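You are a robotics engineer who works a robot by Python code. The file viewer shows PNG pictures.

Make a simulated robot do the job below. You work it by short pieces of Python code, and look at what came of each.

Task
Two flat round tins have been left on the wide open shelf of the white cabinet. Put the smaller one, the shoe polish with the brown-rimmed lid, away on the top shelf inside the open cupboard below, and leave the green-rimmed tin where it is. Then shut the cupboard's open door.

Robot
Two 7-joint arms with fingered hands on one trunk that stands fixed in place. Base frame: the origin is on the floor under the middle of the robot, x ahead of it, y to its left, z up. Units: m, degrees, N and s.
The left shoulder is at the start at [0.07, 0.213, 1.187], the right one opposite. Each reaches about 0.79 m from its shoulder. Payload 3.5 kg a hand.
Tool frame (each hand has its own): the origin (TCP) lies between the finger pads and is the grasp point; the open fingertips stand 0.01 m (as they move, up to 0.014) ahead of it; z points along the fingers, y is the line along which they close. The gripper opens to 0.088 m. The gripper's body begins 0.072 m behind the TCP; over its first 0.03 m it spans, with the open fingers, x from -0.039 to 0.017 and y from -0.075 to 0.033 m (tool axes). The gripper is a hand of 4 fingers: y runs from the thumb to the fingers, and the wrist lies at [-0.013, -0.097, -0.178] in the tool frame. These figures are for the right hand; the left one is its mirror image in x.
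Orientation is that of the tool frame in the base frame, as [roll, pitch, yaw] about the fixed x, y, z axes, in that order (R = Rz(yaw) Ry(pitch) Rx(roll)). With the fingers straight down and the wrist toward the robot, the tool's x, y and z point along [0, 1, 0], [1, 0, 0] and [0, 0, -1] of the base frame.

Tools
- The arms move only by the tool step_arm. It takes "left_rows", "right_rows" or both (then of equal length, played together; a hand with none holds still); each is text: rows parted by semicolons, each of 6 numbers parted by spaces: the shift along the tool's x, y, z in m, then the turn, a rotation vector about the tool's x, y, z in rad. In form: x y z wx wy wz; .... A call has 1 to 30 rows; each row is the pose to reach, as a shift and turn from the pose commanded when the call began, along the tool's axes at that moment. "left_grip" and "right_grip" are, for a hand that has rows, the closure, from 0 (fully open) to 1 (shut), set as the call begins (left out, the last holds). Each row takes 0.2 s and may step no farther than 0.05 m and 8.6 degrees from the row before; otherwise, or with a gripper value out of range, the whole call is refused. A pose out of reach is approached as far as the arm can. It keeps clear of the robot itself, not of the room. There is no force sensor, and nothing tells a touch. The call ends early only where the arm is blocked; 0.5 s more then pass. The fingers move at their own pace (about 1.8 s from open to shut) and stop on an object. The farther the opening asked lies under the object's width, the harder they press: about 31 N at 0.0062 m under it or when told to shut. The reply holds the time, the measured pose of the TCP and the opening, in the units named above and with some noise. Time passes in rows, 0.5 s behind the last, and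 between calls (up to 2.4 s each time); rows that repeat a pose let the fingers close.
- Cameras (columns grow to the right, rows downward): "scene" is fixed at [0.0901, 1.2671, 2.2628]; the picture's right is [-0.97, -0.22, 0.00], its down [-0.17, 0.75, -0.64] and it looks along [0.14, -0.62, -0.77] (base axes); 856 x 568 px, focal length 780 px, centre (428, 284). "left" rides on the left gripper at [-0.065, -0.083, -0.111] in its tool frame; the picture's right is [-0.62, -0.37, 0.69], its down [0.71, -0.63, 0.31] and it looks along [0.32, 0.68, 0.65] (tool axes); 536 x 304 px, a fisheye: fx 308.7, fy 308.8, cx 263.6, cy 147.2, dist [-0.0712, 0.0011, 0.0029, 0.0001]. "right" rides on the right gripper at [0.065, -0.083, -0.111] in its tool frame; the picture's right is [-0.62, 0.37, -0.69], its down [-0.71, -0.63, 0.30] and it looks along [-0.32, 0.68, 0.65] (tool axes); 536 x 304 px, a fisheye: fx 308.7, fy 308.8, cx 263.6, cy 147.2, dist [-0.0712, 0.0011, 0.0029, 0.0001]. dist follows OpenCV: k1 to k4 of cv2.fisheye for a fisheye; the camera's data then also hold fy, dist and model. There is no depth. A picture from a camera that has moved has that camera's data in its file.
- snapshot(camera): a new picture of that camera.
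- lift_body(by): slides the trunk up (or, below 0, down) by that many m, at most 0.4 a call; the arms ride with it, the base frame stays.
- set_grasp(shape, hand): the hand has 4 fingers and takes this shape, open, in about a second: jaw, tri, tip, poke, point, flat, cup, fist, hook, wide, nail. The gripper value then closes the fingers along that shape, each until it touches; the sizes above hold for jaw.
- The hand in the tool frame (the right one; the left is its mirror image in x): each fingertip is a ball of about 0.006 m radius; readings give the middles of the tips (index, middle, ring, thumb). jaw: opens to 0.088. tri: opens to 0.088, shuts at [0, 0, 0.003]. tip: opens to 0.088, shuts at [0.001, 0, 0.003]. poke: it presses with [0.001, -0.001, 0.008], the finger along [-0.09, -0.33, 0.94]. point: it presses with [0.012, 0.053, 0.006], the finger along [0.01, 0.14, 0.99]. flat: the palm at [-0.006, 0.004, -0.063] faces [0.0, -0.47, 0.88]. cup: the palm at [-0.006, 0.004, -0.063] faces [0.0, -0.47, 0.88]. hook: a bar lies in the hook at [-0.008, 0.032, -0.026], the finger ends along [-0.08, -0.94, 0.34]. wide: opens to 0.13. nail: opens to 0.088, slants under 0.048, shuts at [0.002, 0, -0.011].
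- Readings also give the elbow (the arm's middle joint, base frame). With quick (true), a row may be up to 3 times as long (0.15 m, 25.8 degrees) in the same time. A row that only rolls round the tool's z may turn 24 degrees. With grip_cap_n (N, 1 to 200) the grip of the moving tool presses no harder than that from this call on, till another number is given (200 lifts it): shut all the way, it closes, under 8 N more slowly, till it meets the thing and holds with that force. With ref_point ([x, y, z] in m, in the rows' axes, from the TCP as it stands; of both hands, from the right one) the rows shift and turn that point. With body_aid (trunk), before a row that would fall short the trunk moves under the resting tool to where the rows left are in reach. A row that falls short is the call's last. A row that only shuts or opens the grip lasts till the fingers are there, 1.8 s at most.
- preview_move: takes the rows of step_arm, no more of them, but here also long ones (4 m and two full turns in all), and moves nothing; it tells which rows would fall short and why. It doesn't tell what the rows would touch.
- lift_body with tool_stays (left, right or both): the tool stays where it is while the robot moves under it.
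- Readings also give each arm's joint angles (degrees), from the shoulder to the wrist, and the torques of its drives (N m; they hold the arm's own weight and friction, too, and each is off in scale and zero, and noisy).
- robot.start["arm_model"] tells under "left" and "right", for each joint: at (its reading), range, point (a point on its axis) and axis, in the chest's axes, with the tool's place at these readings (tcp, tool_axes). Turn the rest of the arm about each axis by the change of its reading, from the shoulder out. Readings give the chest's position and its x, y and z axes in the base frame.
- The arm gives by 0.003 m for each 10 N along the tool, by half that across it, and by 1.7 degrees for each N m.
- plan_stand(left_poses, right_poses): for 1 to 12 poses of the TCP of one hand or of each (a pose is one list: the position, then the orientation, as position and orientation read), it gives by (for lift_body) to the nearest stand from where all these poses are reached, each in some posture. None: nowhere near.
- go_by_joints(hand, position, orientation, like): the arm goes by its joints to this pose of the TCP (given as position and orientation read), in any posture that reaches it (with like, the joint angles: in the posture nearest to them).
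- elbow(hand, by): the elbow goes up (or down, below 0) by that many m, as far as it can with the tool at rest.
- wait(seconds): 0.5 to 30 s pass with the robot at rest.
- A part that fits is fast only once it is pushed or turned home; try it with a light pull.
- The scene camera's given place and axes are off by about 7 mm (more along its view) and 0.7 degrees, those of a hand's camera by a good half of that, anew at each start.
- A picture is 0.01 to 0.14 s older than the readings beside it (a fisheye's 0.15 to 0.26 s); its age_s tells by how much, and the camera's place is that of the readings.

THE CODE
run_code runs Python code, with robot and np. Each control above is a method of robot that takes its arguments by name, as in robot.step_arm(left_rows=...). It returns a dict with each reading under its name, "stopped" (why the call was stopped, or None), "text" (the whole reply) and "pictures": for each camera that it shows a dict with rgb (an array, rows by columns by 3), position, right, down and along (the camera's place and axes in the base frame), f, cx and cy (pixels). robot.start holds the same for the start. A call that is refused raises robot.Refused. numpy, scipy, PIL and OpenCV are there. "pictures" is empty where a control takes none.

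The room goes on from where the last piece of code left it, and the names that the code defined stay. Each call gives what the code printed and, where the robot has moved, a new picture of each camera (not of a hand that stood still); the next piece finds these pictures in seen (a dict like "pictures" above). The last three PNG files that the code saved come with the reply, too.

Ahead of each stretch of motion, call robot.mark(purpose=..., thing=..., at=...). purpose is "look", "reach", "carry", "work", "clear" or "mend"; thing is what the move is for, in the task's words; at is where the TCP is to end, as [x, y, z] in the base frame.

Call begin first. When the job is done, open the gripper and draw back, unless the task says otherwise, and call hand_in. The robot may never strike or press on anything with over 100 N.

Request:
begin()

```text
The code runs in /workdir/runs/start0.
clock: 0.0
left_position: [0.4098, 0.3844, 1.2293]
left_orientation: [-179.8, 0.0, 90.0]
left_opening: 0.0877
left_shape: jaw
left_fingertips: [[-0.0052, 0.0498, 0.002], [0.0093, 0.0506, 0.0031], [0.0238, 0.0503, 0.0005], [-0.0003, -0.0499, 0.0014]]
left_joint angles: [165.8, -9.6, -64.4, 108.9, -60.2, -30.4, -8.6]
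left_joint torques: [6.42, -2.29, -1.39, -4.45, -0.11, 0.46, -0.02]
left_elbow: [0.154, 0.1867, 1.4712]
right_position: [0.4686, -0.01, 1.2057]
right_orientation: [180.0, 0.1, 90.0]
right_opening: 0.0877
right_shape: jaw
right_fingertips: [[0.0048, 0.0491, 0.0026], [-0.0093, 0.0504, 0.0027], [-0.0233, 0.051, 0.0002], [0.0001, -0.0503, 0.0012]]
right_joint angles: [151.3, 8.3, 67.9, 98.7, 68.2, -21.0, -0.3]
right_joint torques: [8.92, 3.59, 3.17, -4.99, -0.04, 0.47, 0.03]
right_elbow: [0.2199, -0.2306, 1.4413]
trunk travel left (down, up): [-0.75, 0.09]
chest position: [0.0029, 0.0018, 1.1865]
chest axes: [[1.0, 0.0, -0.0023], [0.0, 1.0, -0.0008], [0.0023, 0.0008, 1.0]]
at 0 s; pictures: scene, right, left
```

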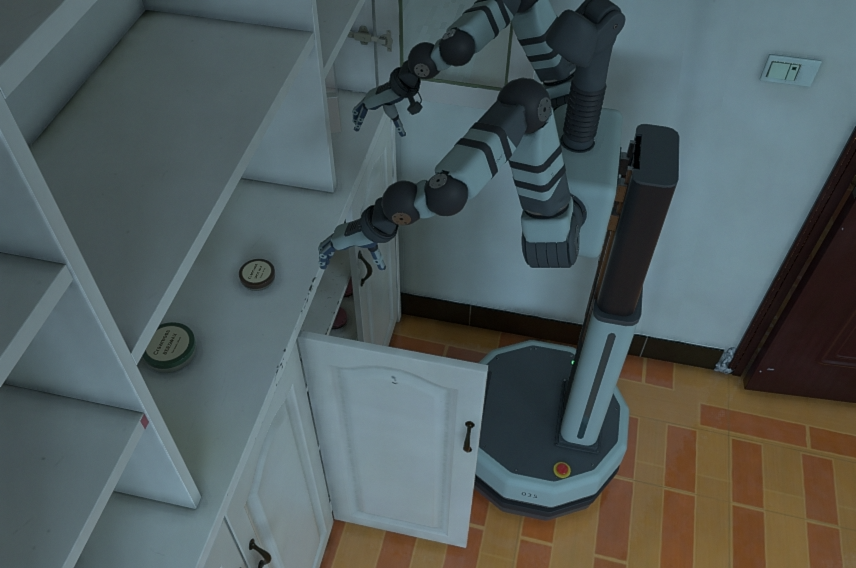

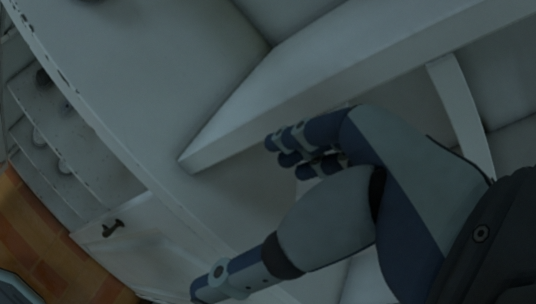

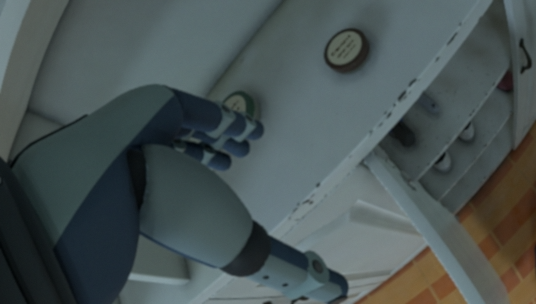

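```python
from PIL import Image
import cv2
P=robot.start['pictures']
for k,v in P.items():
    print(k,{a:(b if a!='rgb' else b.shape) for a,b in v.items()})
print(robot.start['arm_model'])
print(robot.start.keys())
def save(img,name,box=None,s=3,g=0.6):
    a=np.array(img).astype(float)
    a=(255*(a/255)**g*1.15).clip(0,255).astype(np.uint8)
    im=Image.fromarray(a)
    if box: im=im.crop(box)
    im=im.resize((int(im.width*s),int(im.height*s)),Image.BICUBIC); im.save(name)
save(P['scene']['rgb'],'a.png',(100,130,520,568),3)
save(P['left']['rgb'],'b.png',None,3)
save(P['right']['rgb'],'c.png',None,3)
```

```text
scene {'position': array([0.0901, 1.2671, 2.2628]), 'right': array([-0.9746, -0.2238,  0.    ]), 'down': array([-0.1719,  0.7486, -0.6404]), 'along': array([ 0.1433, -0.6241, -0.7681]), 'f': 780.3, 'cx': 428.0, 'cy': 284.0, 'age_s': 0.038, 'rgb': (568, 856, 3)}
right {'position': array([0.3843, 0.053 , 1.317 ]), 'right': array([ 0.3679, -0.6195,  0.6935]), 'down': array([-0.6303, -0.7145, -0.3039]), 'along': array([ 0.6836, -0.3253, -0.6533]), 'f': 308.7, 'cx': 263.6, 'cy': 147.2, 'fy': 308.8, 'dist': array([-0.0712,  0.0011,  0.0029,  0.0001]), 'model': 'fisheye', 'age_s': 0.254, 'rgb': (304, 536, 3)}
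left {'position': array([0.3269, 0.3201, 1.3411]), 'right': array([-0.3673, -0.622 , -0.6916]), 'down': array([-0.6315,  0.7126, -0.3055]), 'along': array([ 0.6829,  0.3245, -0.6544]), 'f': 308.7, 'cx': 263.6, 'cy': 147.2, 'fy': 308.8, 'dist': array([-0.0712,  0.0011,  0.0029,  0.0001]), 'model': 'fisheye', 'age_s': 0.248, 'rgb': (304, 536, 3)}
{'left': {'at': [165.84, -9.65, -64.39, 108.86, -60.19, -30.39, -8.58], 'range': [[-66.0, 170.0], [-23.0, 147.0], [-147.0, 147.0], [2.0, 144.0], [-84.0, 84.0], [-115.0, 115.0], [-172.0, 172.0]], 'point': [[0.0672, 0.1444, 0.0004], [0.0672, 0.2119, 0.0005], [0.0884, 0.197, 0.0852], [0.1509, 0.1879, 0.2839], [0.2402, 0.3901, 0.2509], [0.3067, 0.3956, 0.2231], [0.34, 0.3956, 0.1793]], 'axis': [[0.0, -1.0, -0.0008], [-0.9702, -0.0002, 0.2423], [-0.2389, 0.1684, -0.9563], [-0.8574, 0.4258, 0.2892], [0.3734, 0.128, 0.9188], [0.1189, -0.9889, 0.0894], [-0.6047, -0.0007, 0.7964]], 'slides': [False, False, False, False, False, False, False], 'tcp': [0.4043, 0.3832, 0.0457], 'tool_axes': [[-0.0001, 1.0, 0.0009], [1.0, 0.0001, 0.0037], [0.0037, 0.0009, -1.0]]}, 'right': {'at': [151.35, 8.35, 67.92, 98.73, 68.23, -20.97, -0.28], 'range': [[-66.0, 170.0], [-23.0, 147.0], [-147.0, 147.0], [2.0, 144.0], [-84.0, 84.0], [-115.0, 115.0], [-172.0, 172.0]], 'point': [[0.0672, -0.1464, 0.0002], [0.0672, -0.2139, 0.0001], [0.1091, -0.2268, 0.0771], [0.2181, -0.2304, 0.2549], [0.3038, -0.0248, 0.237], [0.3653, -0.0249, 0.1989], [0.3986, -0.0248, 0.1551]], 'axis': [[0.0, -1.0, -0.0008], [0.8786, 0.0004, -0.4775], [0.4724, -0.1459, 0.8692], [-0.7881, 0.3715, 0.4907], [-0.5268, 0.0051, -0.85], [-0.0033, -1.0, -0.0039], [0.6052, 0.0011, -0.7961]], 'slides': [False, False, False, False, False, False, False], 'tcp': [0.4629, -0.0121, 0.0215], 'tool_axes': [[-0.0005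, 1.0, 0.001], [1.0, 0.0005, 0.0042], [0.0042, 0.001, -1.0]]}}
dict_keys(['stopped', 'text', 'clock', 'left_position', 'left_orientation', 'left_opening', 'left_shape', 'left_fingertips', 'left_joint angles', 'left_joint torques', 'left_elbow', 'right_position', 'right_orientation', 'right_opening', 'right_shape', 'right_fingertips', 'right_joint angles', 'right_joint torques', 'right_elbow', 'trunk travel left (down, up)', 'chest position', 'chest axes', 'pictures', 'arm_model'])
at 0 s; pictures: a.png, b.png, c.png
```

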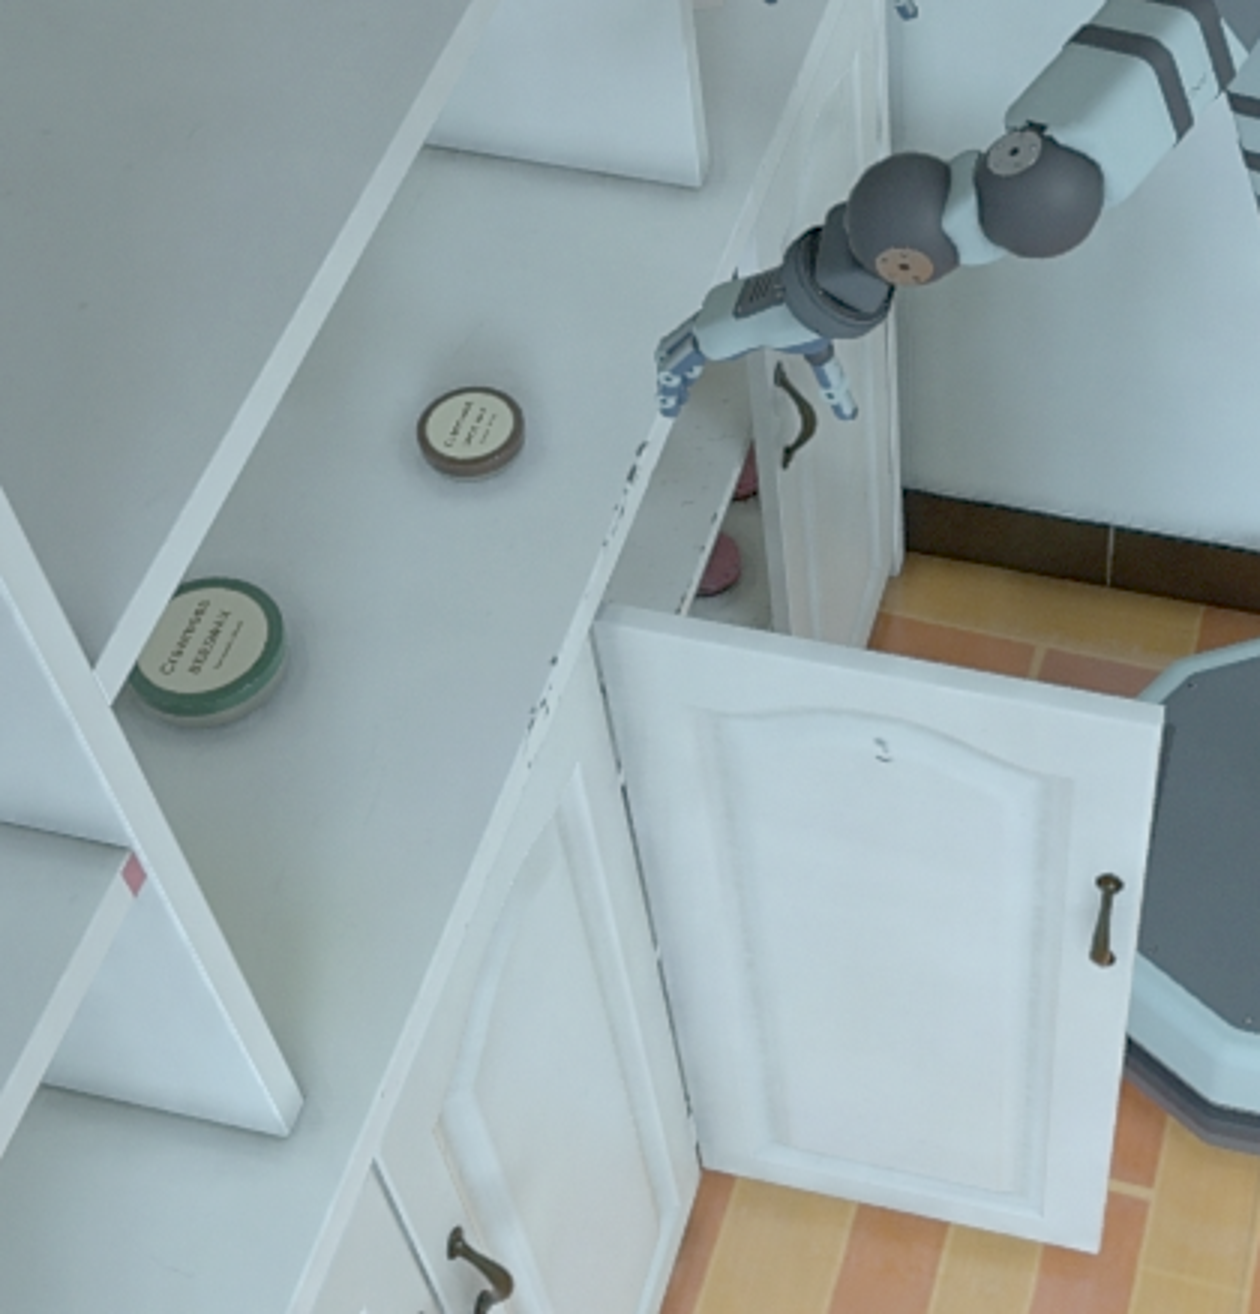

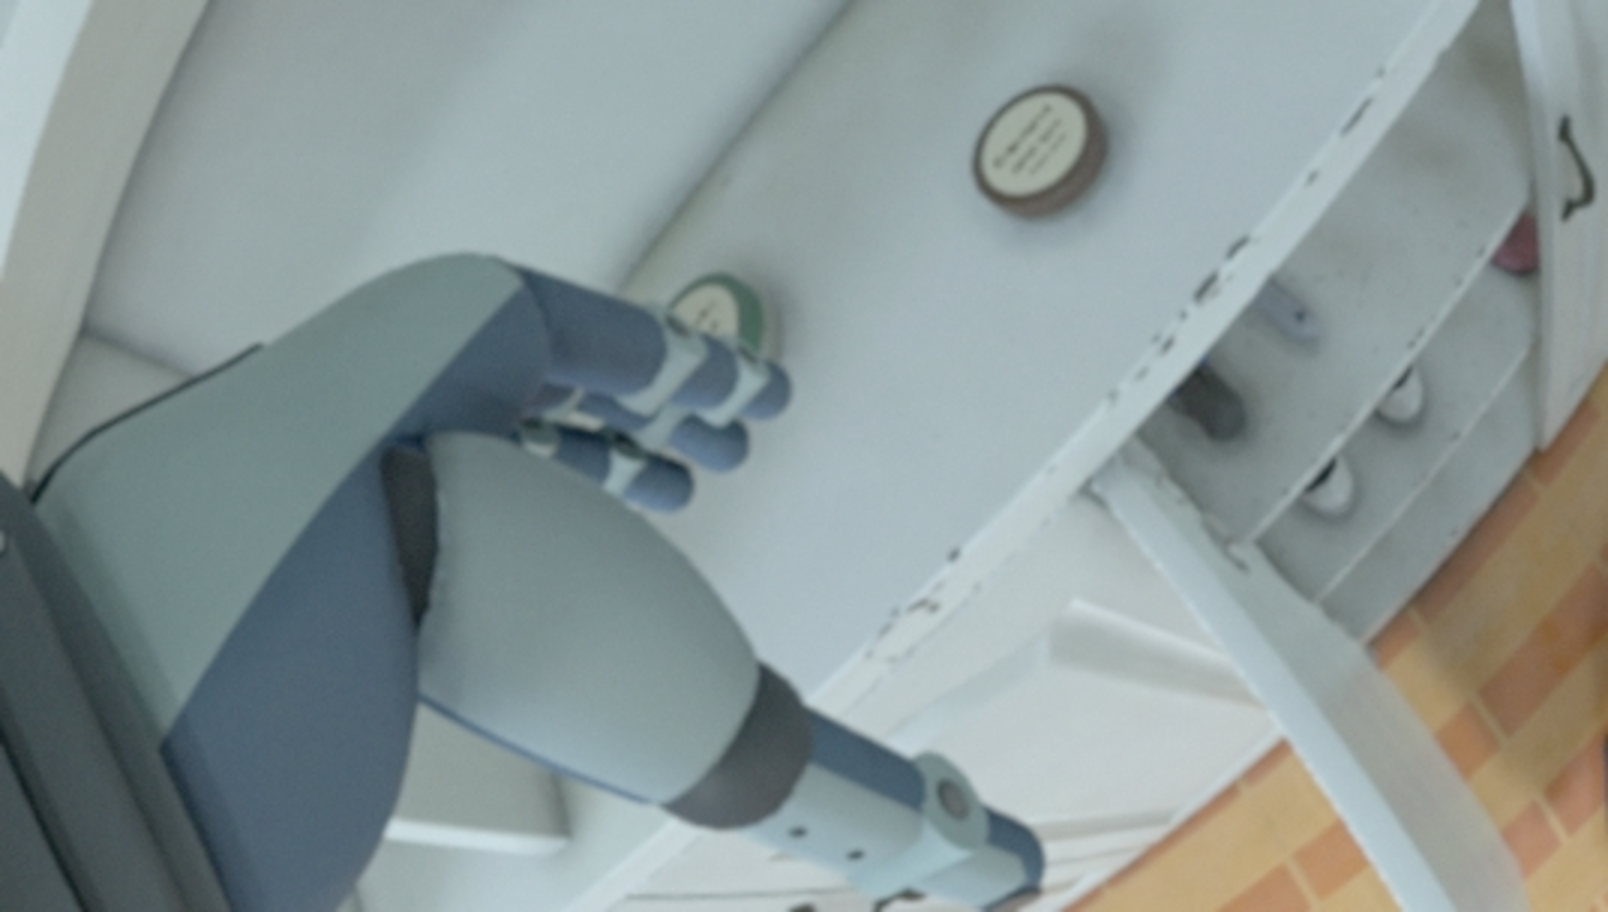

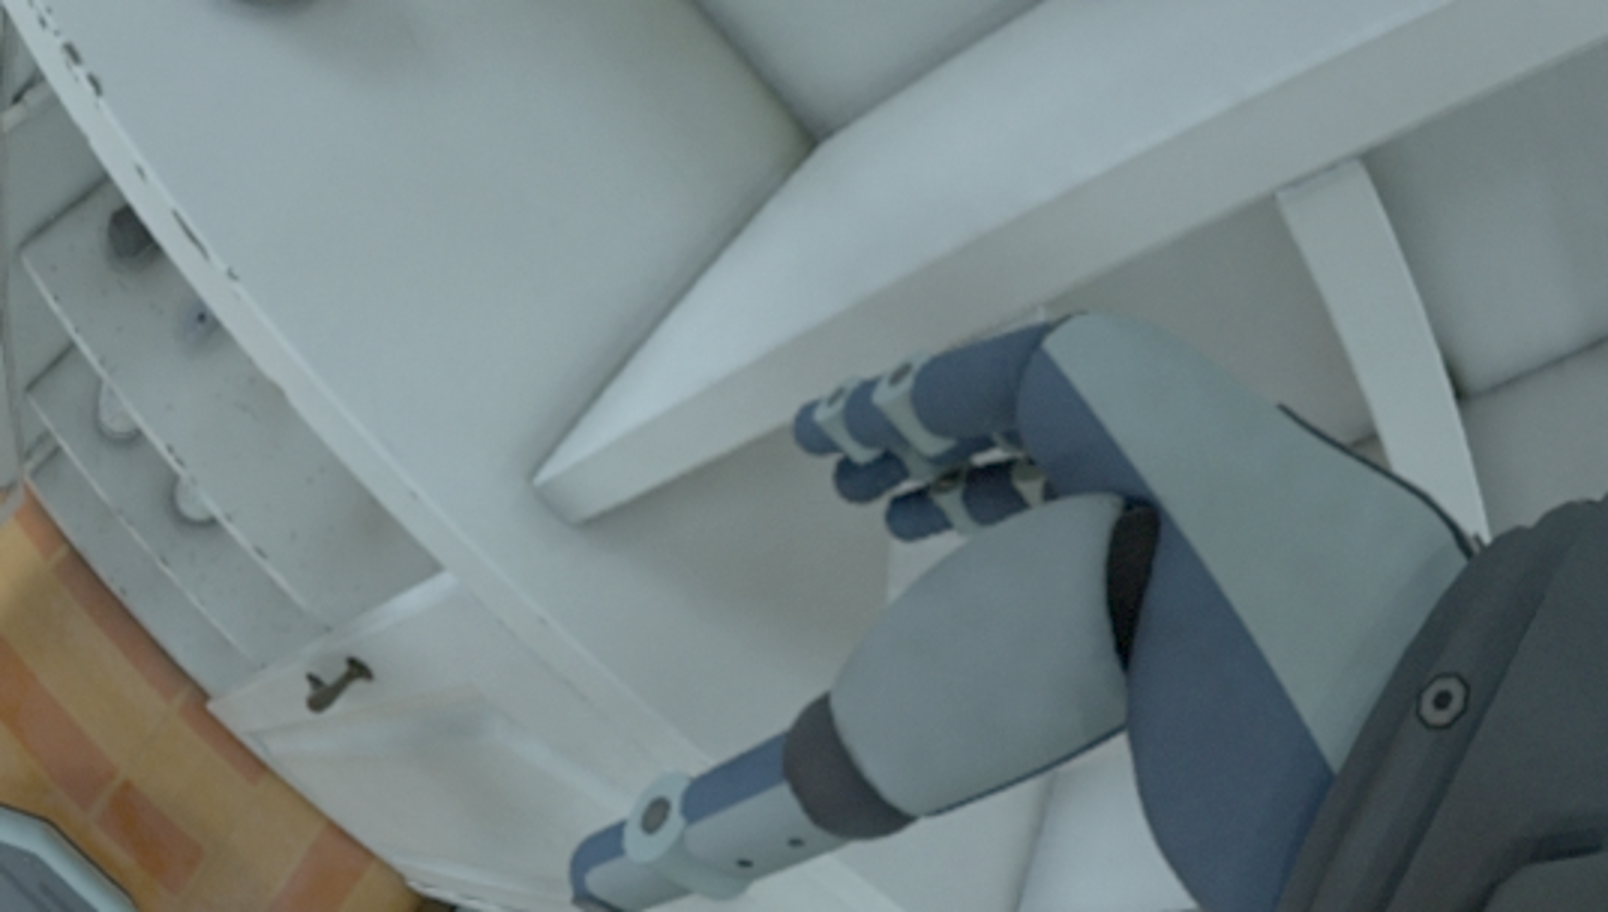

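```python
def ray(c,u,v):
    x=(u-c['cx'])/c['f']; y=(v-c['cy'])/c.get('fy',c['f'])
    if c.get('model')=='fisheye':
        td=np.hypot(x,y); t=td; k=c['dist']
        for _ in range(30):
            t=t-(t*(1+k[0]*t**2+k[1]*t**4+k[2]*t**6+k[3]*t**8)-td)/(1+3*k[0]*t**2+5*k[1]*t**4+7*k[2]*t**6+9*k[3]*t**8)
        d=np.array([np.sin(t)*x/max(td,1e-9),np.sin(t)*y/max(td,1e-9),np.cos(t)])
    else: d=np.array([x,y,1.])
    d=d[0]*c['right']+d[1]*c['down']+d[2]*c['along']
    return np.array(c['position']),d/np.linalg.norm(d)
def proj(c,p):
    q=np.array(p)-c['position']; x,y,z=q@c['right'],q@c['down'],q@c['along']
    if c.get('model')=='fisheye':
        r=np.hypot(x,y); t=np.arctan2(r,z); k=c['dist']; td=t*(1+k[0]*t**2+k[1]*t**4+k[2]*t**6+k[3]*t**8)
        return np.array([c['cx']+c['f']*td*x/r,c['cy']+c['fy']*td*y/r])
    return np.array([c['cx']+c['f']*x/z,c['cy']+c['f']*y/z])
def tri(*rs):
    A=np.zeros((3,3));b=np.zeros(3)
    for o,d in rs:
        M=np.eye(3)-np.outer(d,d);A+=M;b+=M@o
    p=np.linalg.solve(A,b)
    return p.round(4),[round(float(np.linalg.norm(np.cross(p-o,d))),4) for o,d in rs]
def hit(r,ax,val):
    o,d=r; return (o+d*(val-o[ax])/d[ax]).round(4)
S,L,R=P['scene'],P['left'],P['right']
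s=lambda u,v:ray(S,100+u/3,130+v/3)
l=lambda u,v:ray(L,u/3,v/3)
r=lambda u,v:ray(R,u/3,v/3)
print('tin',tri(s(470,424),l(1033,143)))
print('door hinge top',tri(s(597,620),l(1092,484)))
print('divider foot',tri(s(699,187),r(537,485)))
print('left divider foot',tri(s(288,1136),l(562,836)))
print('closed door handle top',tri(s(780,372),l(1566,125),r(362,668)))
print('closed door handle bot',tri(s(787,462),l(1568,212),r(314,682)))
print('shoe1',tri(l(1402,403),r(196,503)))
print('shoe2',tri(l(1332,496),r(120,420)))
print('dot',tri(l(1300,316),r(201,318)))
print('dark',tri(l(1222,417),r(128,238)))
print('shelf corner',tri(l(1243,540),r(24,252)))
print('shelf2 corner',tri(l(1320,600),r(28,394)))
print('chip',tri(l(1355,118),r(188,230),s(640,452)))
print('ltip',proj(S,np.array(robot.start['left_position'])+[0.05,0.009,-0.003]), proj(S,np.array(robot.start['left_position'])+[-0.05,0,-0.001]))
print('rtip',proj(S,np.array(robot.start['right_position'])+[0.05,-0.009,-0.003]), proj(S,np.array(robot.start['right_position'])+[-0.05,0,-0.001]))
save(S['rgb'],'a.png',(290,60,450,300),6)
save(S['rgb'],'b.png',(0,0,856,568),2)
```

```text
tin (array([0.6987, 0.2764, 0.99  ]), [0.0044, 0.0044])
door hinge top (array([0.5691, 0.3866, 0.9298]), [0.002, 0.002])
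divider foot (array([ 0.6206, -0.0263,  0.9514]), [0.0035, 0.0035])
left divider foot (array([0.6077, 0.8071, 0.9844]), [0.0026, 0.0026])
closed door handle top (array([ 0.5662, -0.0597,  0.7175]), [0.0154, 0.0141, 0.0097])
closed door handle bot (array([ 0.5657, -0.0571,  0.593 ]), [0.0164, 0.0126, 0.0116])
shoe1 (array([0.6687, 0.1365, 0.3354]), [0.0069, 0.0069])
shoe2 (array([0.6688, 0.2717, 0.3084]), [0.0066, 0.0066])
dot (array([0.6648, 0.2051, 0.6865]), [0.0046, 0.0046])
dark (array([0.6699, 0.3088, 0.6591]), [0.0065, 0.0065])
shelf corner (array([0.5882, 0.3647, 0.6466]), [0.0037, 0.0037])
shelf2 corner (array([0.5829, 0.3609, 0.3499]), [0.0026, 0.0026])
chip (array([0.5928, 0.1773, 0.9137]), [0.0452, 0.016, 0.0349])
ltip [335.79166148 253.87750865] [391.18679346 258.8249984 ]
rtip [367.65833641 117.76680406] [411.82680535 126.27694872]
at 0 s; pictures: a.png, b.png
```

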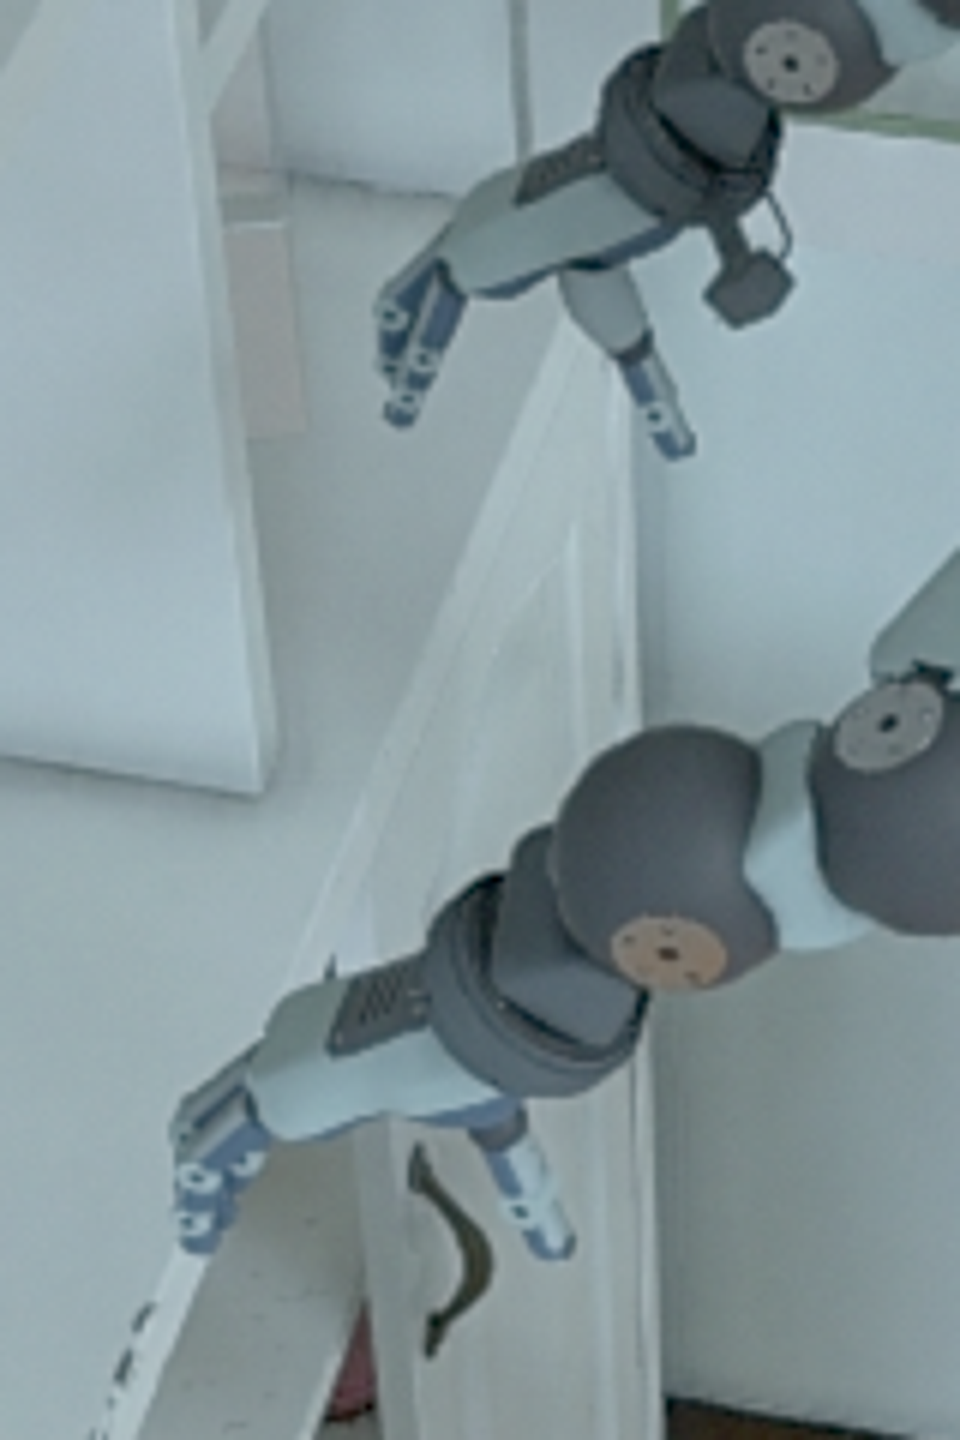

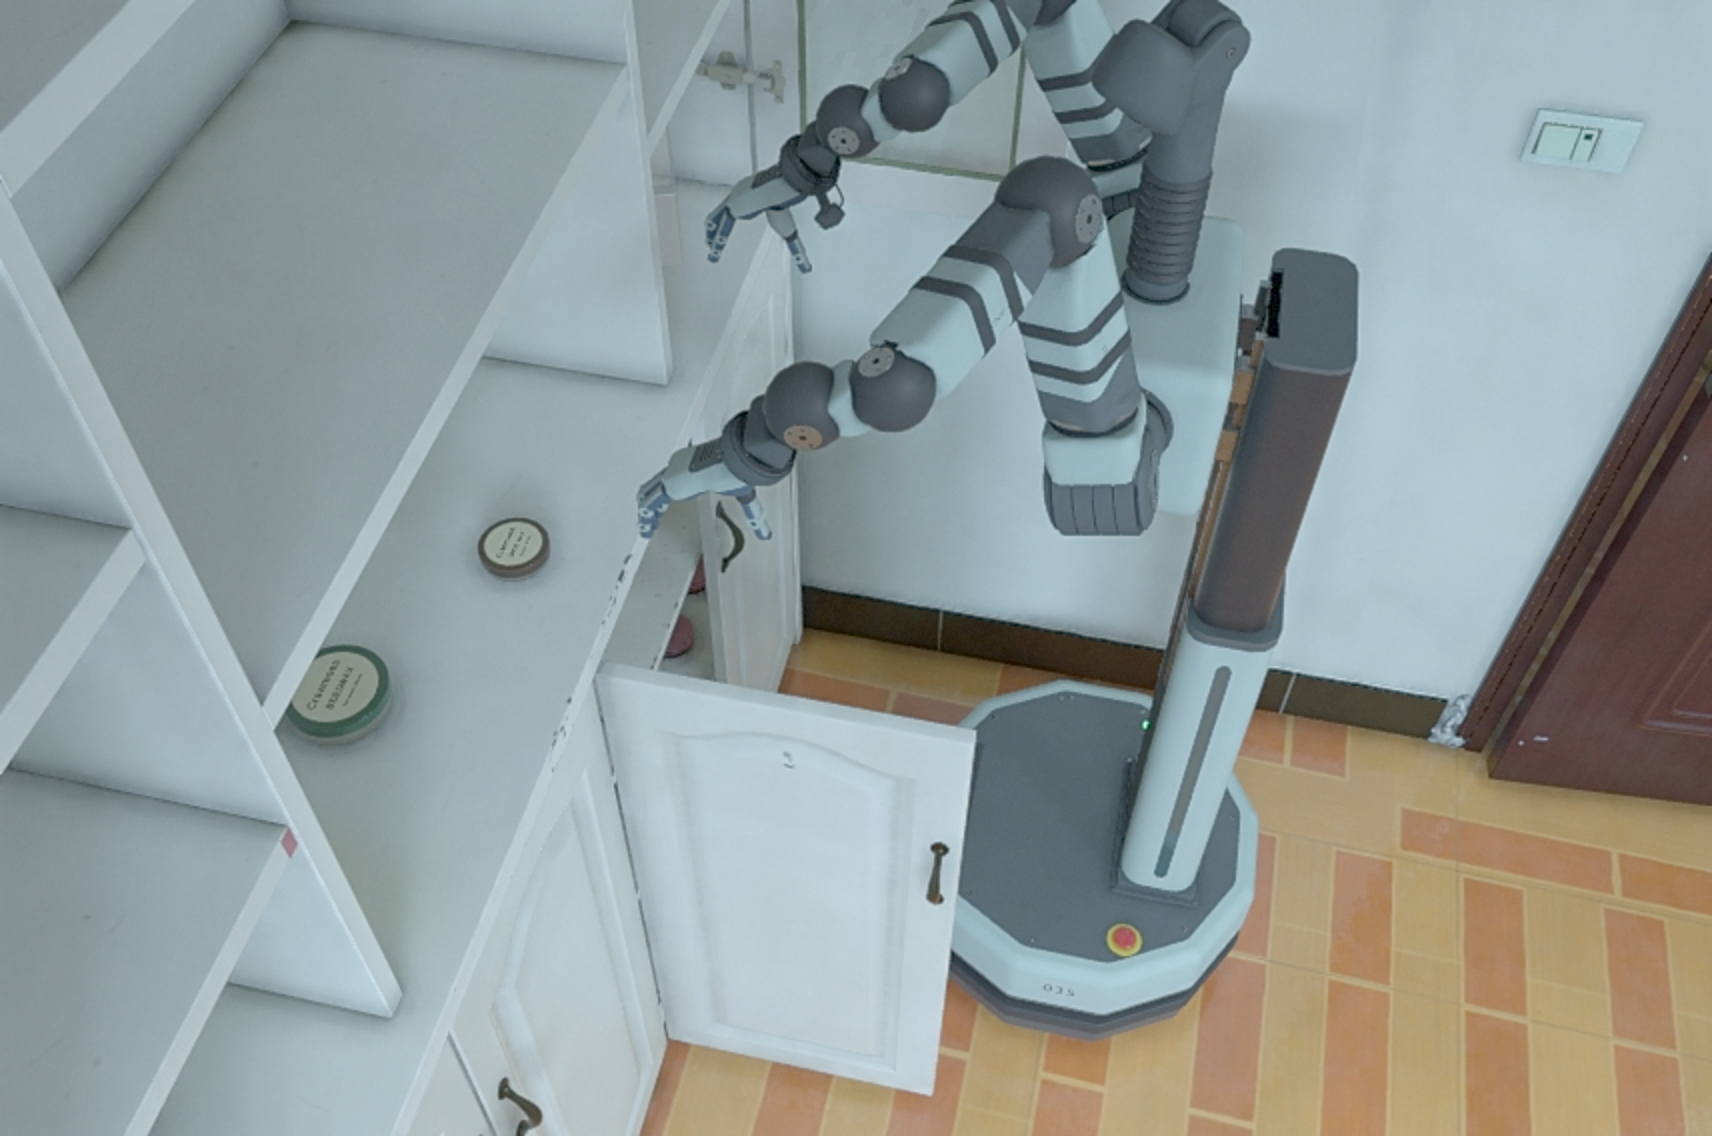

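```python
from PIL import ImageDraw
def avg(cam,n=5):
    a=[]
    for i in range(n):
        c=robot.snapshot(camera=cam)['pictures'][cam]; a.append(c['rgb'].astype(float))
    c=dict(c); c['rgb']=np.mean(a,0); return c
S=avg('scene');L=avg('left');R=avg('right')
def zoom(c,box,sc,name=None,step=10,pts=None,lo=None,hi=None):
    a=np.array(c['rgb']).astype(float)[box[1]:box[3],box[0]:box[2]]
    lo=np.percentile(a,0.3) if lo is None else lo; hi=np.percentile(a,99.9) if hi is None else hi
    a=(((a-lo)/(hi-lo)).clip(0,1)**0.8*255).astype(np.uint8)
    im=Image.fromarray(a).resize((int(a.shape[1]*sc),int(a.shape[0]*sc)),Image.BICUBIC)
    d=ImageDraw.Draw(im)
    for x in range((box[0]//step+1)*step,box[2],step):
        d.line([((x-box[0])*sc,0),((x-box[0])*sc,6)],fill='red'); d.text(((x-box[0])*sc+2,6),str(x),fill='red')
    for y in range((box[1]//step+1)*step,box[3],step):
        d.line([(0,(y-box[1])*sc),(6,(y-box[1])*sc)],fill='red'); d.text((8,(y-box[1])*sc-5),str(y),fill='red')
    for p in (pts or []):
        x,y=(p[0]-box[0])*sc,(p[1]-box[1])*sc; d.ellipse([x-2,y-2,x+2,y+2],fill='red')
    if name: im.save(name)
    return im
zoom(S,(220,220,400,380),7,'a.png')
zoom(L,(300,0,536,220),6,'b.png')
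zoom(R,(0,0,220,260),5,'c.png')
print(S['position'],L['position'],R['position'])
```

```text
[0.0901 1.2671 2.2628] [0.3269 0.3201 1.3411] [0.3843 0.053  1.317 ]
at 0 s; pictures: a.png, b.png, c.png
```

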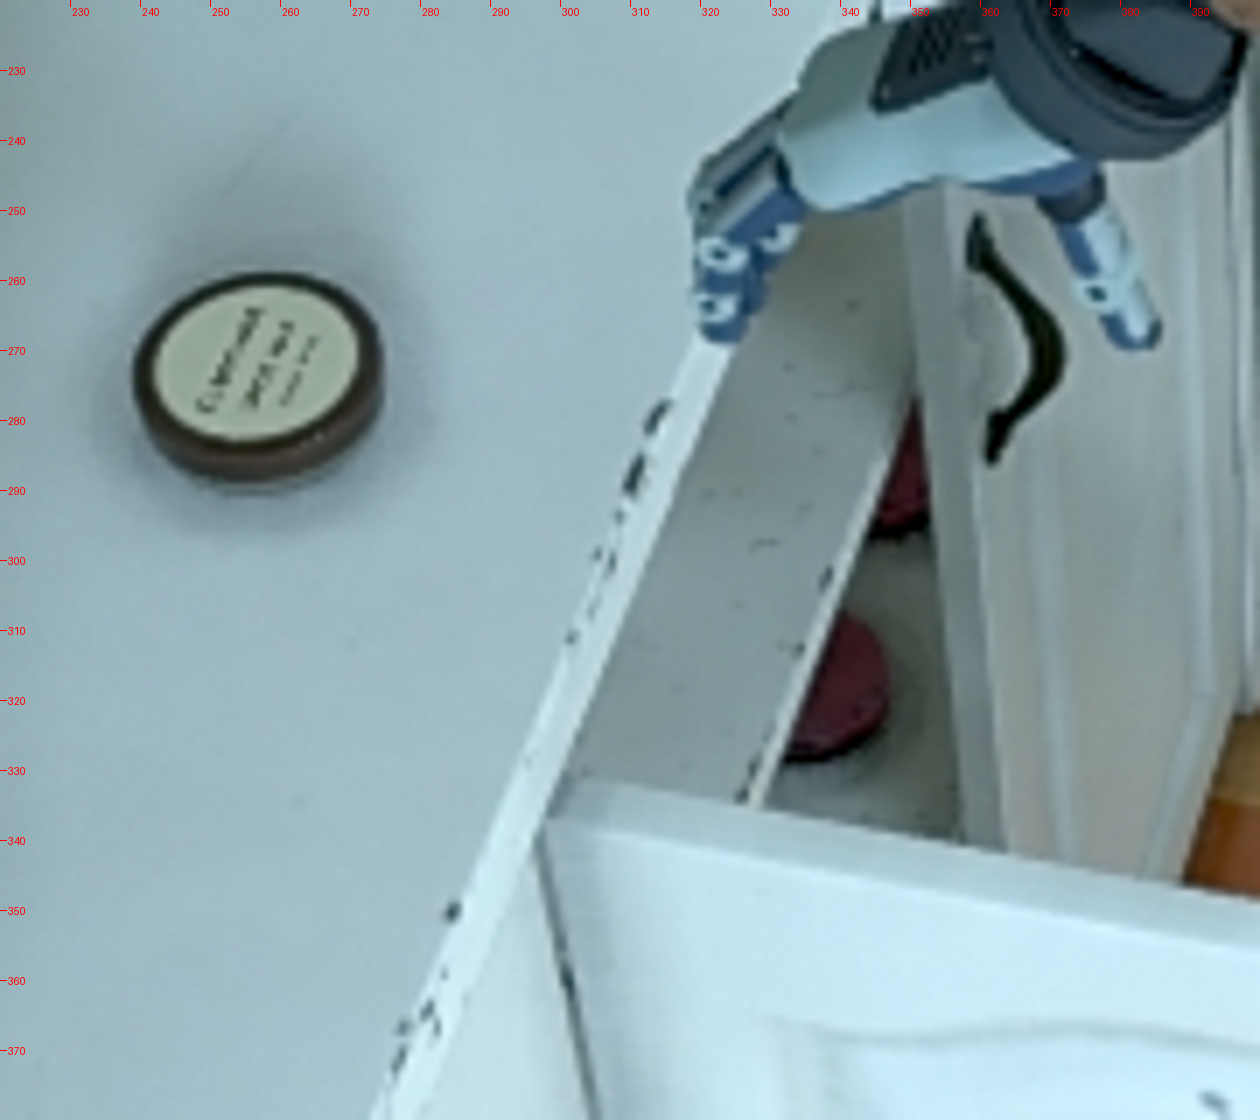

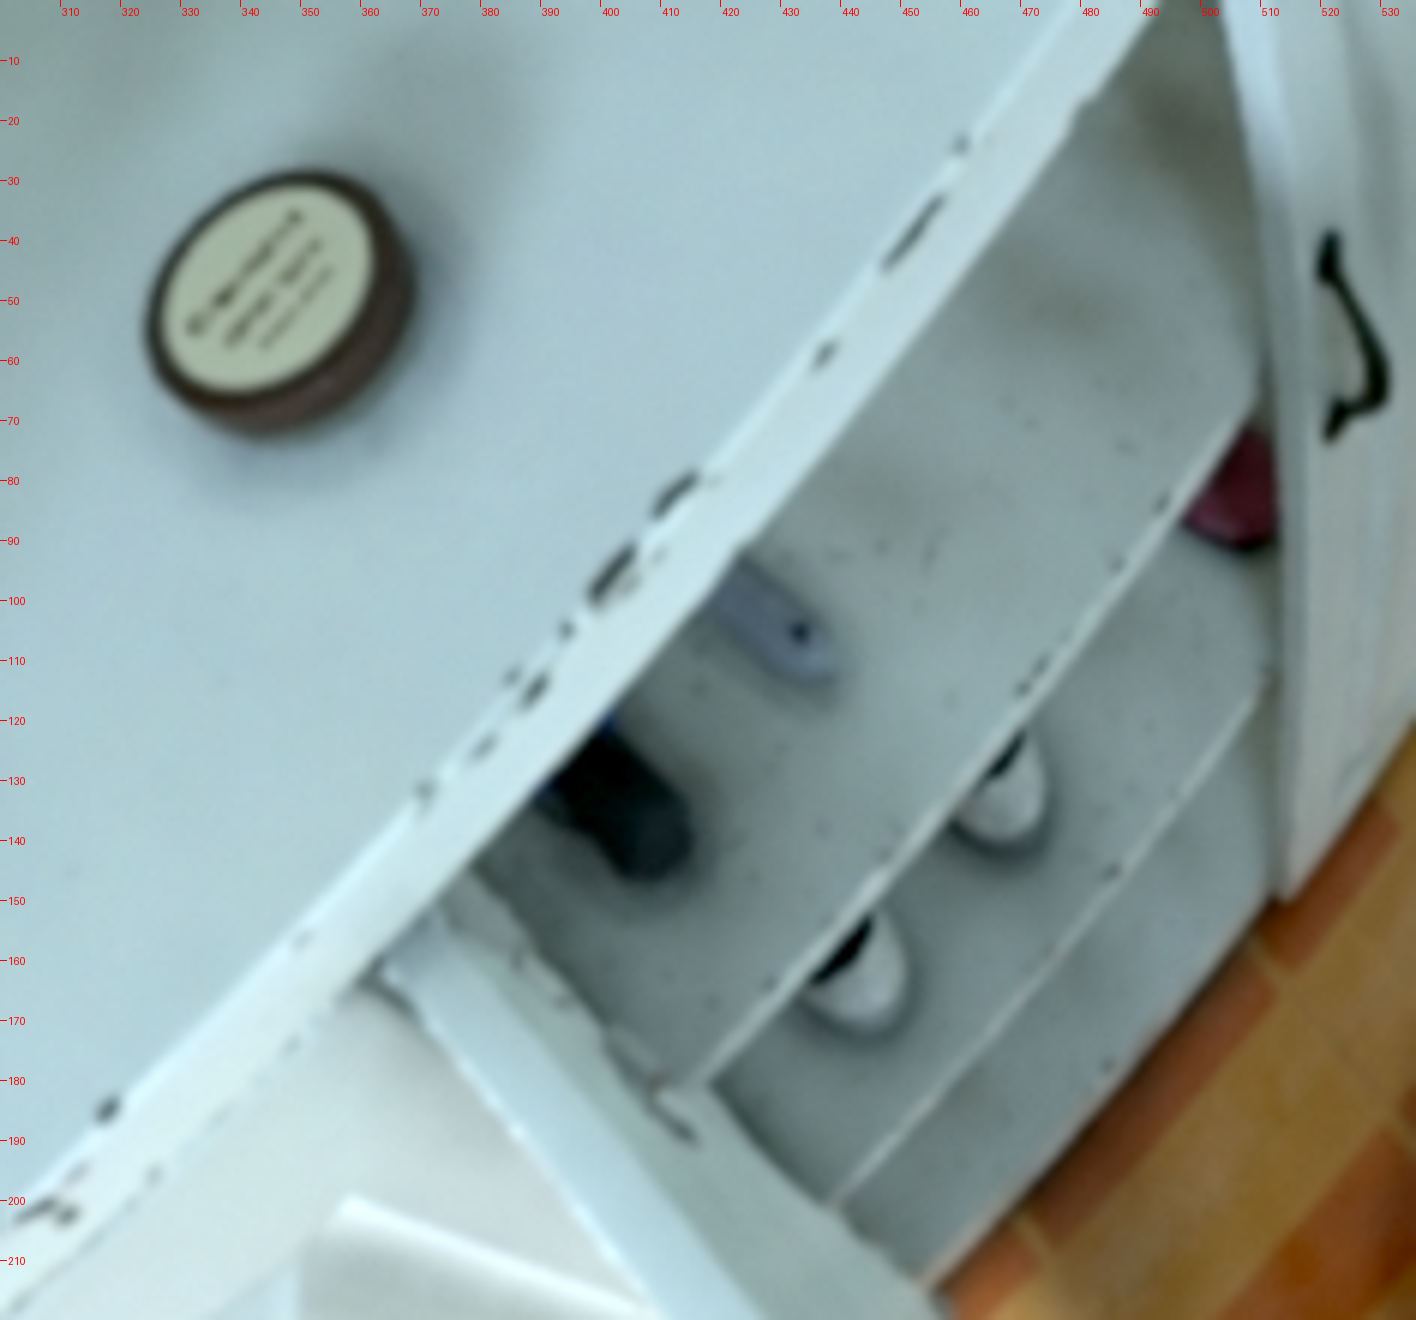

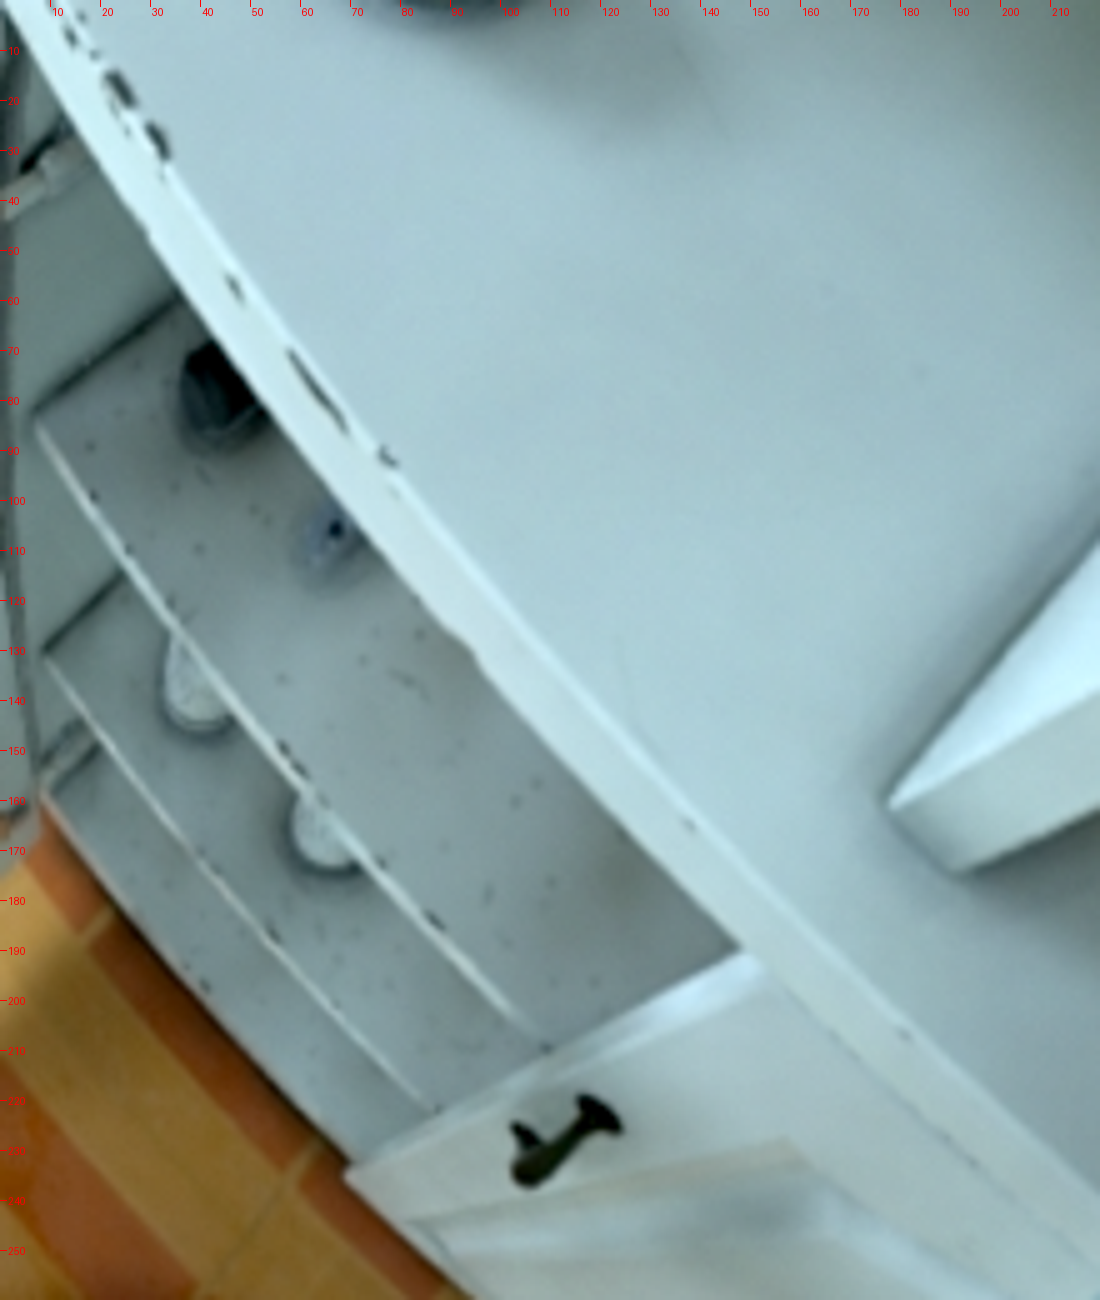

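```python
from scipy.optimize import least_squares
from scipy.spatial.transform import Rotation as Ro
def Rm(o): return Ro.from_euler('xyz',o,degrees=True).as_matrix()
def corr(c,e):
    c=dict(c); M=np.stack([c['right'],c['down'],c['along']],1)
    U,_,Vt=np.linalg.svd(M); M=U@Vt
    c['position']=np.array(c['position'])+M@e[:3]; M=M@Ro.from_rotvec(e[3:]).as_matrix()
    c['right'],c['down'],c['along']=M.T; return c
cams={'S':S,'L':L,'R':R}; kind={'S':0,'L':1,'R':2}
obs={
'cA':dict(L=(402,95.3),R=(23.6,17.4),S=(310.7,287.6)),
'cB':dict(L=(412.5,82.2),R=(31.6,28.2),S=(313.9,279.6)),
'cC':dict(L=(437.2,59.2),R=(47,57.2)),
'cD':dict(L=(452.2,38.8),R=(63.6,78)),
'cE':dict(L=(460.2,24),R=(77.4,91.6)),
'cF':dict(L=(318,184.8),S=(284.6,350.1)),
'cG':dict(L=(371,132),S=(301.7,311)),
'dot':dict(L=(433.3,105.3),R=(67.2,105.6)),
't1':dict(L=(493.7,84.2),R=(87,184),S=(338,302.4)),
't2':dict(L=(486.2,94.2),R=(76,172.6),S=(333.9,312.7)),
't3':dict(L=(470.3,114.8),R=(56.6,149.4),S=(326,333.7)),
'scr':dict(L=(455.3,91.7),R=(81,135.6),S=(329.3,297.6)),
's2':dict(L=(485.3,145.3),R=(54.4,186.6)),
's3':dict(L=(484.5,177.7),R=(41.2,197.2)),
'dbot':dict(L=(515,150),R=(69,235.4)),
'htop':dict(L=(521.7,42.5),R=(119.6,222.8),S=(359.6,255)),
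'hbot':dict(L=(521.7,73.3),R=(102.8,225),S=(361.6,286.1)),
'tin':dict(L=(344.5,48.2),S=(256.6,271.7)),
'div':dict(R=(177.8,161),S=(333.7,192.8)),
'hinge':dict(L=(364,162),S=(298,337)),
}
st=robot.start
def tipw(st,h,i): return np.array(st[h+'_position'])+Rm(st[h+'_orientation'])@np.array(st[h+'_fingertips'][i])
known=[('S',tipw(st,'left',3),(382.2,266.3),1),('S',tipw(st,'right',3),(402.8,133.5),1),('S',tipw(st,'right',0),(356.8,128.3),1),('S',tipw(st,'left',2),(323.3,265.6),1),
('R',tipw(st,'right',0),(272.5,142.7),2),('R',tipw(st,'right',1),(286.7,159.5),2),('R',tipw(st,'right',2),(304,172),2),
('L',tipw(st,'left',0),(255,130.7),2),('L',tipw(st,'left',1),(240.7,147.7),2),('L',tipw(st,'left',2),(222.5,161.5),2)]
def BA():
    names=list(obs)
    x0=np.concatenate([np.zeros(18)]+[tri(*[ray(cams[c],*uv) for c,uv in obs[n].items()])[0] for n in names])
    def res(x):
        E=x[:18].reshape(3,6); cc={k:corr(c,E[kind[k]]) for k,c in cams.items()}
        o=[E[0,:3]/[.005,.005,.008],E[0,3:]/np.radians(.5),E[1:,:3].ravel()/.003,E[1:,3:].ravel()/np.radians(.3)]
        for i,n in enumerate(names):
            for c,uv in obs[n].items(): o.append((proj(cc[c],x[18+3*i:21+3*i])-uv)/0.6)
        for c,p,uv,sg in known: o.append((proj(cc[c],p)-uv)/sg)
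        return np.concatenate(o)
    q=least_squares(res,x0,loss='soft_l1',x_scale=0.01)
    E=q.x[:18].reshape(3,6); print(E[:,:3].round(4),np.degrees(E[:,3:]).round(2))
    cc={k:corr(c,E[kind[k]]) for k,c in cams.items()}
    pts={}
    for i,n in enumerate(names):
        p=q.x[18+3*i:21+3*i]; pts[n]=p; print(n,p.round(4),[(proj(cc[c],p)-uv).round(1).tolist() for c,uv in obs[n].items()])
    for c,p,uv,sg in known: print(c,(proj(cc[c],p)-uv).round(1))
    return E,cc,pts
E,cc,pts=BA()
```

```text
[[ 0.0013 -0.0006 -0.0015]
 [-0.0012  0.0027  0.0024]
 [ 0.0006 -0.0046 -0.0023]] [[ 0.5   0.64 -0.07]
 [-0.11  0.07 -0.19]
 [ 0.29 -0.1   0.35]]
cA [0.5508 0.2814 0.9986] [[0.1, 0.2], [0.2, -0.1], [0.0, -0.1]]
cB [0.552  0.2578 0.9981] [[0.1, 0.2], [0.0, -0.0], [-0.2, -0.3]]
cC [0.5485 0.2073 0.9937] [[-0.1, -0.1], [-0.1, 0.1]]
cD [0.5483 0.1679 0.9967] [[-0.2, -0.1], [-0.1, 0.1]]
cE [0.5496 0.1411 1.001 ] [[0.0, 0.0], [0.0, -0.0]]
cF [0.5501 0.4485 0.9999] [[0.0, 0.0], [-0.0, -0.0]]
cG [0.5489 0.3462 0.9984] [[-0.0, -0.1], [0.1, 0.1]]
dot [0.6626 0.2109 0.6983] [[0.1, 0.1], [0.1, -0.1]]
t1 [0.5859 0.0556 0.6658] [[-0.0, -0.2], [-0.0, -0.0], [0.1, 0.2]]
t2 [0.5859 0.0907 0.6657] [[0.1, -0.0], [0.2, -0.3], [0.3, 0.1]]
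t3 [0.5868 0.1594 0.6645] [[0.0, -0.0], [0.0, -0.0], [0.0, 0.0]]
scr [0.6116 0.13   0.7667] [[8.3, -13.5], [-1.1, -0.0], [-13.1, 0.3]]
s2 [0.5875 0.1287 0.3692] [[0.1, 0.1], [0.1, -0.1]]
s3 [0.5775 0.1663 0.0548] [[0.2, 0.1], [0.1, -0.2]]
dbot [ 0.5497 -0.0216  0.0432] [[-0.1, -0.0], [-0.0, 0.0]]
htop [ 0.5476 -0.0389  0.7616] [[-0.5, 0.7], [0.2, -0.0], [0.3, -0.4]]
hbot [ 0.5477 -0.0312  0.6435] [[-0.7, 0.0], [-0.1, 0.4], [-0.0, -0.1]]
tin [0.6678 0.2825 1.021 ] [[0.0, 0.2], [-0.1, -0.2]]
div [ 0.5893 -0.0075  1.001 ] [[-0.2, 0.1], [-0.3, -0.3]]
hinge [0.5477 0.3855 0.9599] [[-0.2, -0.3], [0.4, 0.3]]
S [-0.4 -0.4]
S [0.1 0.4]
S [0.5 0.7]
S [0.3 0.5]
R [0.7 0.5]
R [ 1.  -1.3]
R [-0.2 -0.3]
L [-1.  -0.3]
L [-0.5 -0.2]
L [0.9 1.6]
at 0 s; pictures: none, as the robot has not moved
```

```python
del obs['scr']
E,cc,pts=BA()
Sc,Lc,Rc=cc['S'],cc['L'],cc['R']
def circ(c,p,r,n=36): return [proj(c,np.array(p)+[r*np.cos(a),r*np.sin(a),0]) for a in np.linspace(0,2*np.pi,n,endpoint=False)]
t=pts['tin']
a=zoom(Sc,(230,250,285,300),14,pts=circ(Sc,t,0.0375)+circ(Sc,[t[0],t[1],1.0],0.036))
b=zoom(Lc,(318,25,373,75),14,pts=circ(Lc,t,0.0375)+circ(Lc,[t[0],t[1],1.0],0.036))
im=Image.new('RGB',(a.width*2,a.height)); im.paste(a,(0,0)); im.paste(b,(a.width,0)); im.save('a.png')
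zoom(Sc,(280,320,520,568),5,'b.png')
zoom(Rc,(220,0,536,200),5,'c.png')
s2=lambda u,v:ray(Sc,u/2,v/2)
print('upper shelf front corner at right divider',hit(s2(627,66),1,-0.0075),hit(s2(627,66),0,0.589))
print('upper shelf back corner',hit(s2(289,21),1,-0.0075))
print('left div foot',hit(s2(392,1017),2,1.0),hit(s2(401,995),2,1.0))
print('upper shelf left corner',hit(s2(262,705),0,0.589),hit(s2(275,728),0,0.589))
print('door top far',hit(s2(974,731),2,0.96),hit(s2(973,744),2,0.96),hit(s2(932,1093),2,0.043),hit(s2(668,1037),2,0.043))
print('green',hit(s2(336,686),2,1.03))
```

```text
[[ 0.001  -0.0007 -0.0012]
 [-0.0011  0.0025  0.0025]
 [ 0.0005 -0.0046 -0.0025]] [[ 0.5   0.65 -0.08]
 [-0.16  0.04 -0.19]
 [ 0.28 -0.06  0.37]]
cA [0.5508 0.2816 0.9986] [[0.1, 0.1], [0.1, -0.1], [-0.1, -0.1]]
cB [0.5521 0.258  0.998 ] [[0.2, 0.2], [-0.0, -0.0], [-0.3, -0.3]]
cC [0.5488 0.2076 0.9934] [[-0.1, -0.1], [-0.1, 0.1]]
cD [0.5486 0.1681 0.9963] [[-0.1, -0.1], [-0.1, 0.1]]
cE [0.55   0.1412 1.0005] [[0.0, 0.0], [0.0, -0.0]]
cF [0.5499 0.4487 1.0001] [[0.0, 0.0], [-0.0, -0.0]]
cG [0.5487 0.3464 0.9987] [[-0.0, -0.1], [0.1, 0.1]]
dot [0.6636 0.2112 0.6965] [[0.1, 0.1], [0.1, -0.1]]
t1 [0.5861 0.0556 0.6655] [[0.1, -0.4], [-0.1, -0.0], [0.0, 0.2]]
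t2 [0.586  0.0908 0.6655] [[0.2, -0.1], [0.1, -0.3], [0.2, 0.2]]
t3 [0.5869 0.1595 0.6644] [[0.2, -0.1], [-0.1, -0.0], [-0.1, 0.1]]
s2 [0.5885 0.1288 0.3657] [[0.1, 0.1], [0.1, -0.1]]
s3 [0.5788 0.1665 0.0488] [[0.2, 0.1], [0.1, -0.2]]
dbot [ 0.5509 -0.0223  0.0371] [[-0.0, -0.0], [-0.0, 0.0]]
htop [ 0.5478 -0.0391  0.7611] [[-0.4, 0.6], [0.2, -0.0], [0.2, -0.4]]
hbot [ 0.5477 -0.0313  0.6431] [[-0.5, -0.1], [-0.2, 0.4], [-0.1, -0.1]]
tin [0.6675 0.2829 1.0213] [[0.0, 0.1], [-0.1, -0.2]]
div [ 0.5893 -0.0076  1.0009] [[-0.2, 0.1], [-0.4, -0.3]]
hinge [0.5475 0.3857 0.9602] [[-0.2, -0.3], [0.4, 0.3]]
S [-0.4 -0.4]
S [0.1 0.3]
S [0.5 0.6]
S [0.3 0.5]
R [0.7 0.5]
R [ 0.9 -1.4]
R [-0.2 -0.4]
L [-1.  -0.3]
L [-0.5 -0.2]
L [0.9 1.6]
upper shelf front corner at right divider [ 0.5932 -0.0075  1.4211] [0.589  0.0031 1.4282]
upper shelf back corner [ 0.9477 -0.0075  1.4205]
left div foot [0.5866 0.7958 1.    ] [0.5871 0.7755 1.    ]
upper shelf left corner [0.589  0.7723 1.4249] [0.589  0.7708 1.3963]
door top far [0.1551 0.3675 0.96  ] [0.1534 0.3832 0.96  ] [0.1533 0.3741 0.043 ] [0.5519 0.3775 0.043 ]
green [0.7648 0.5028 1.03  ]
at 0 s; pictures: a.png, b.png, c.png
```

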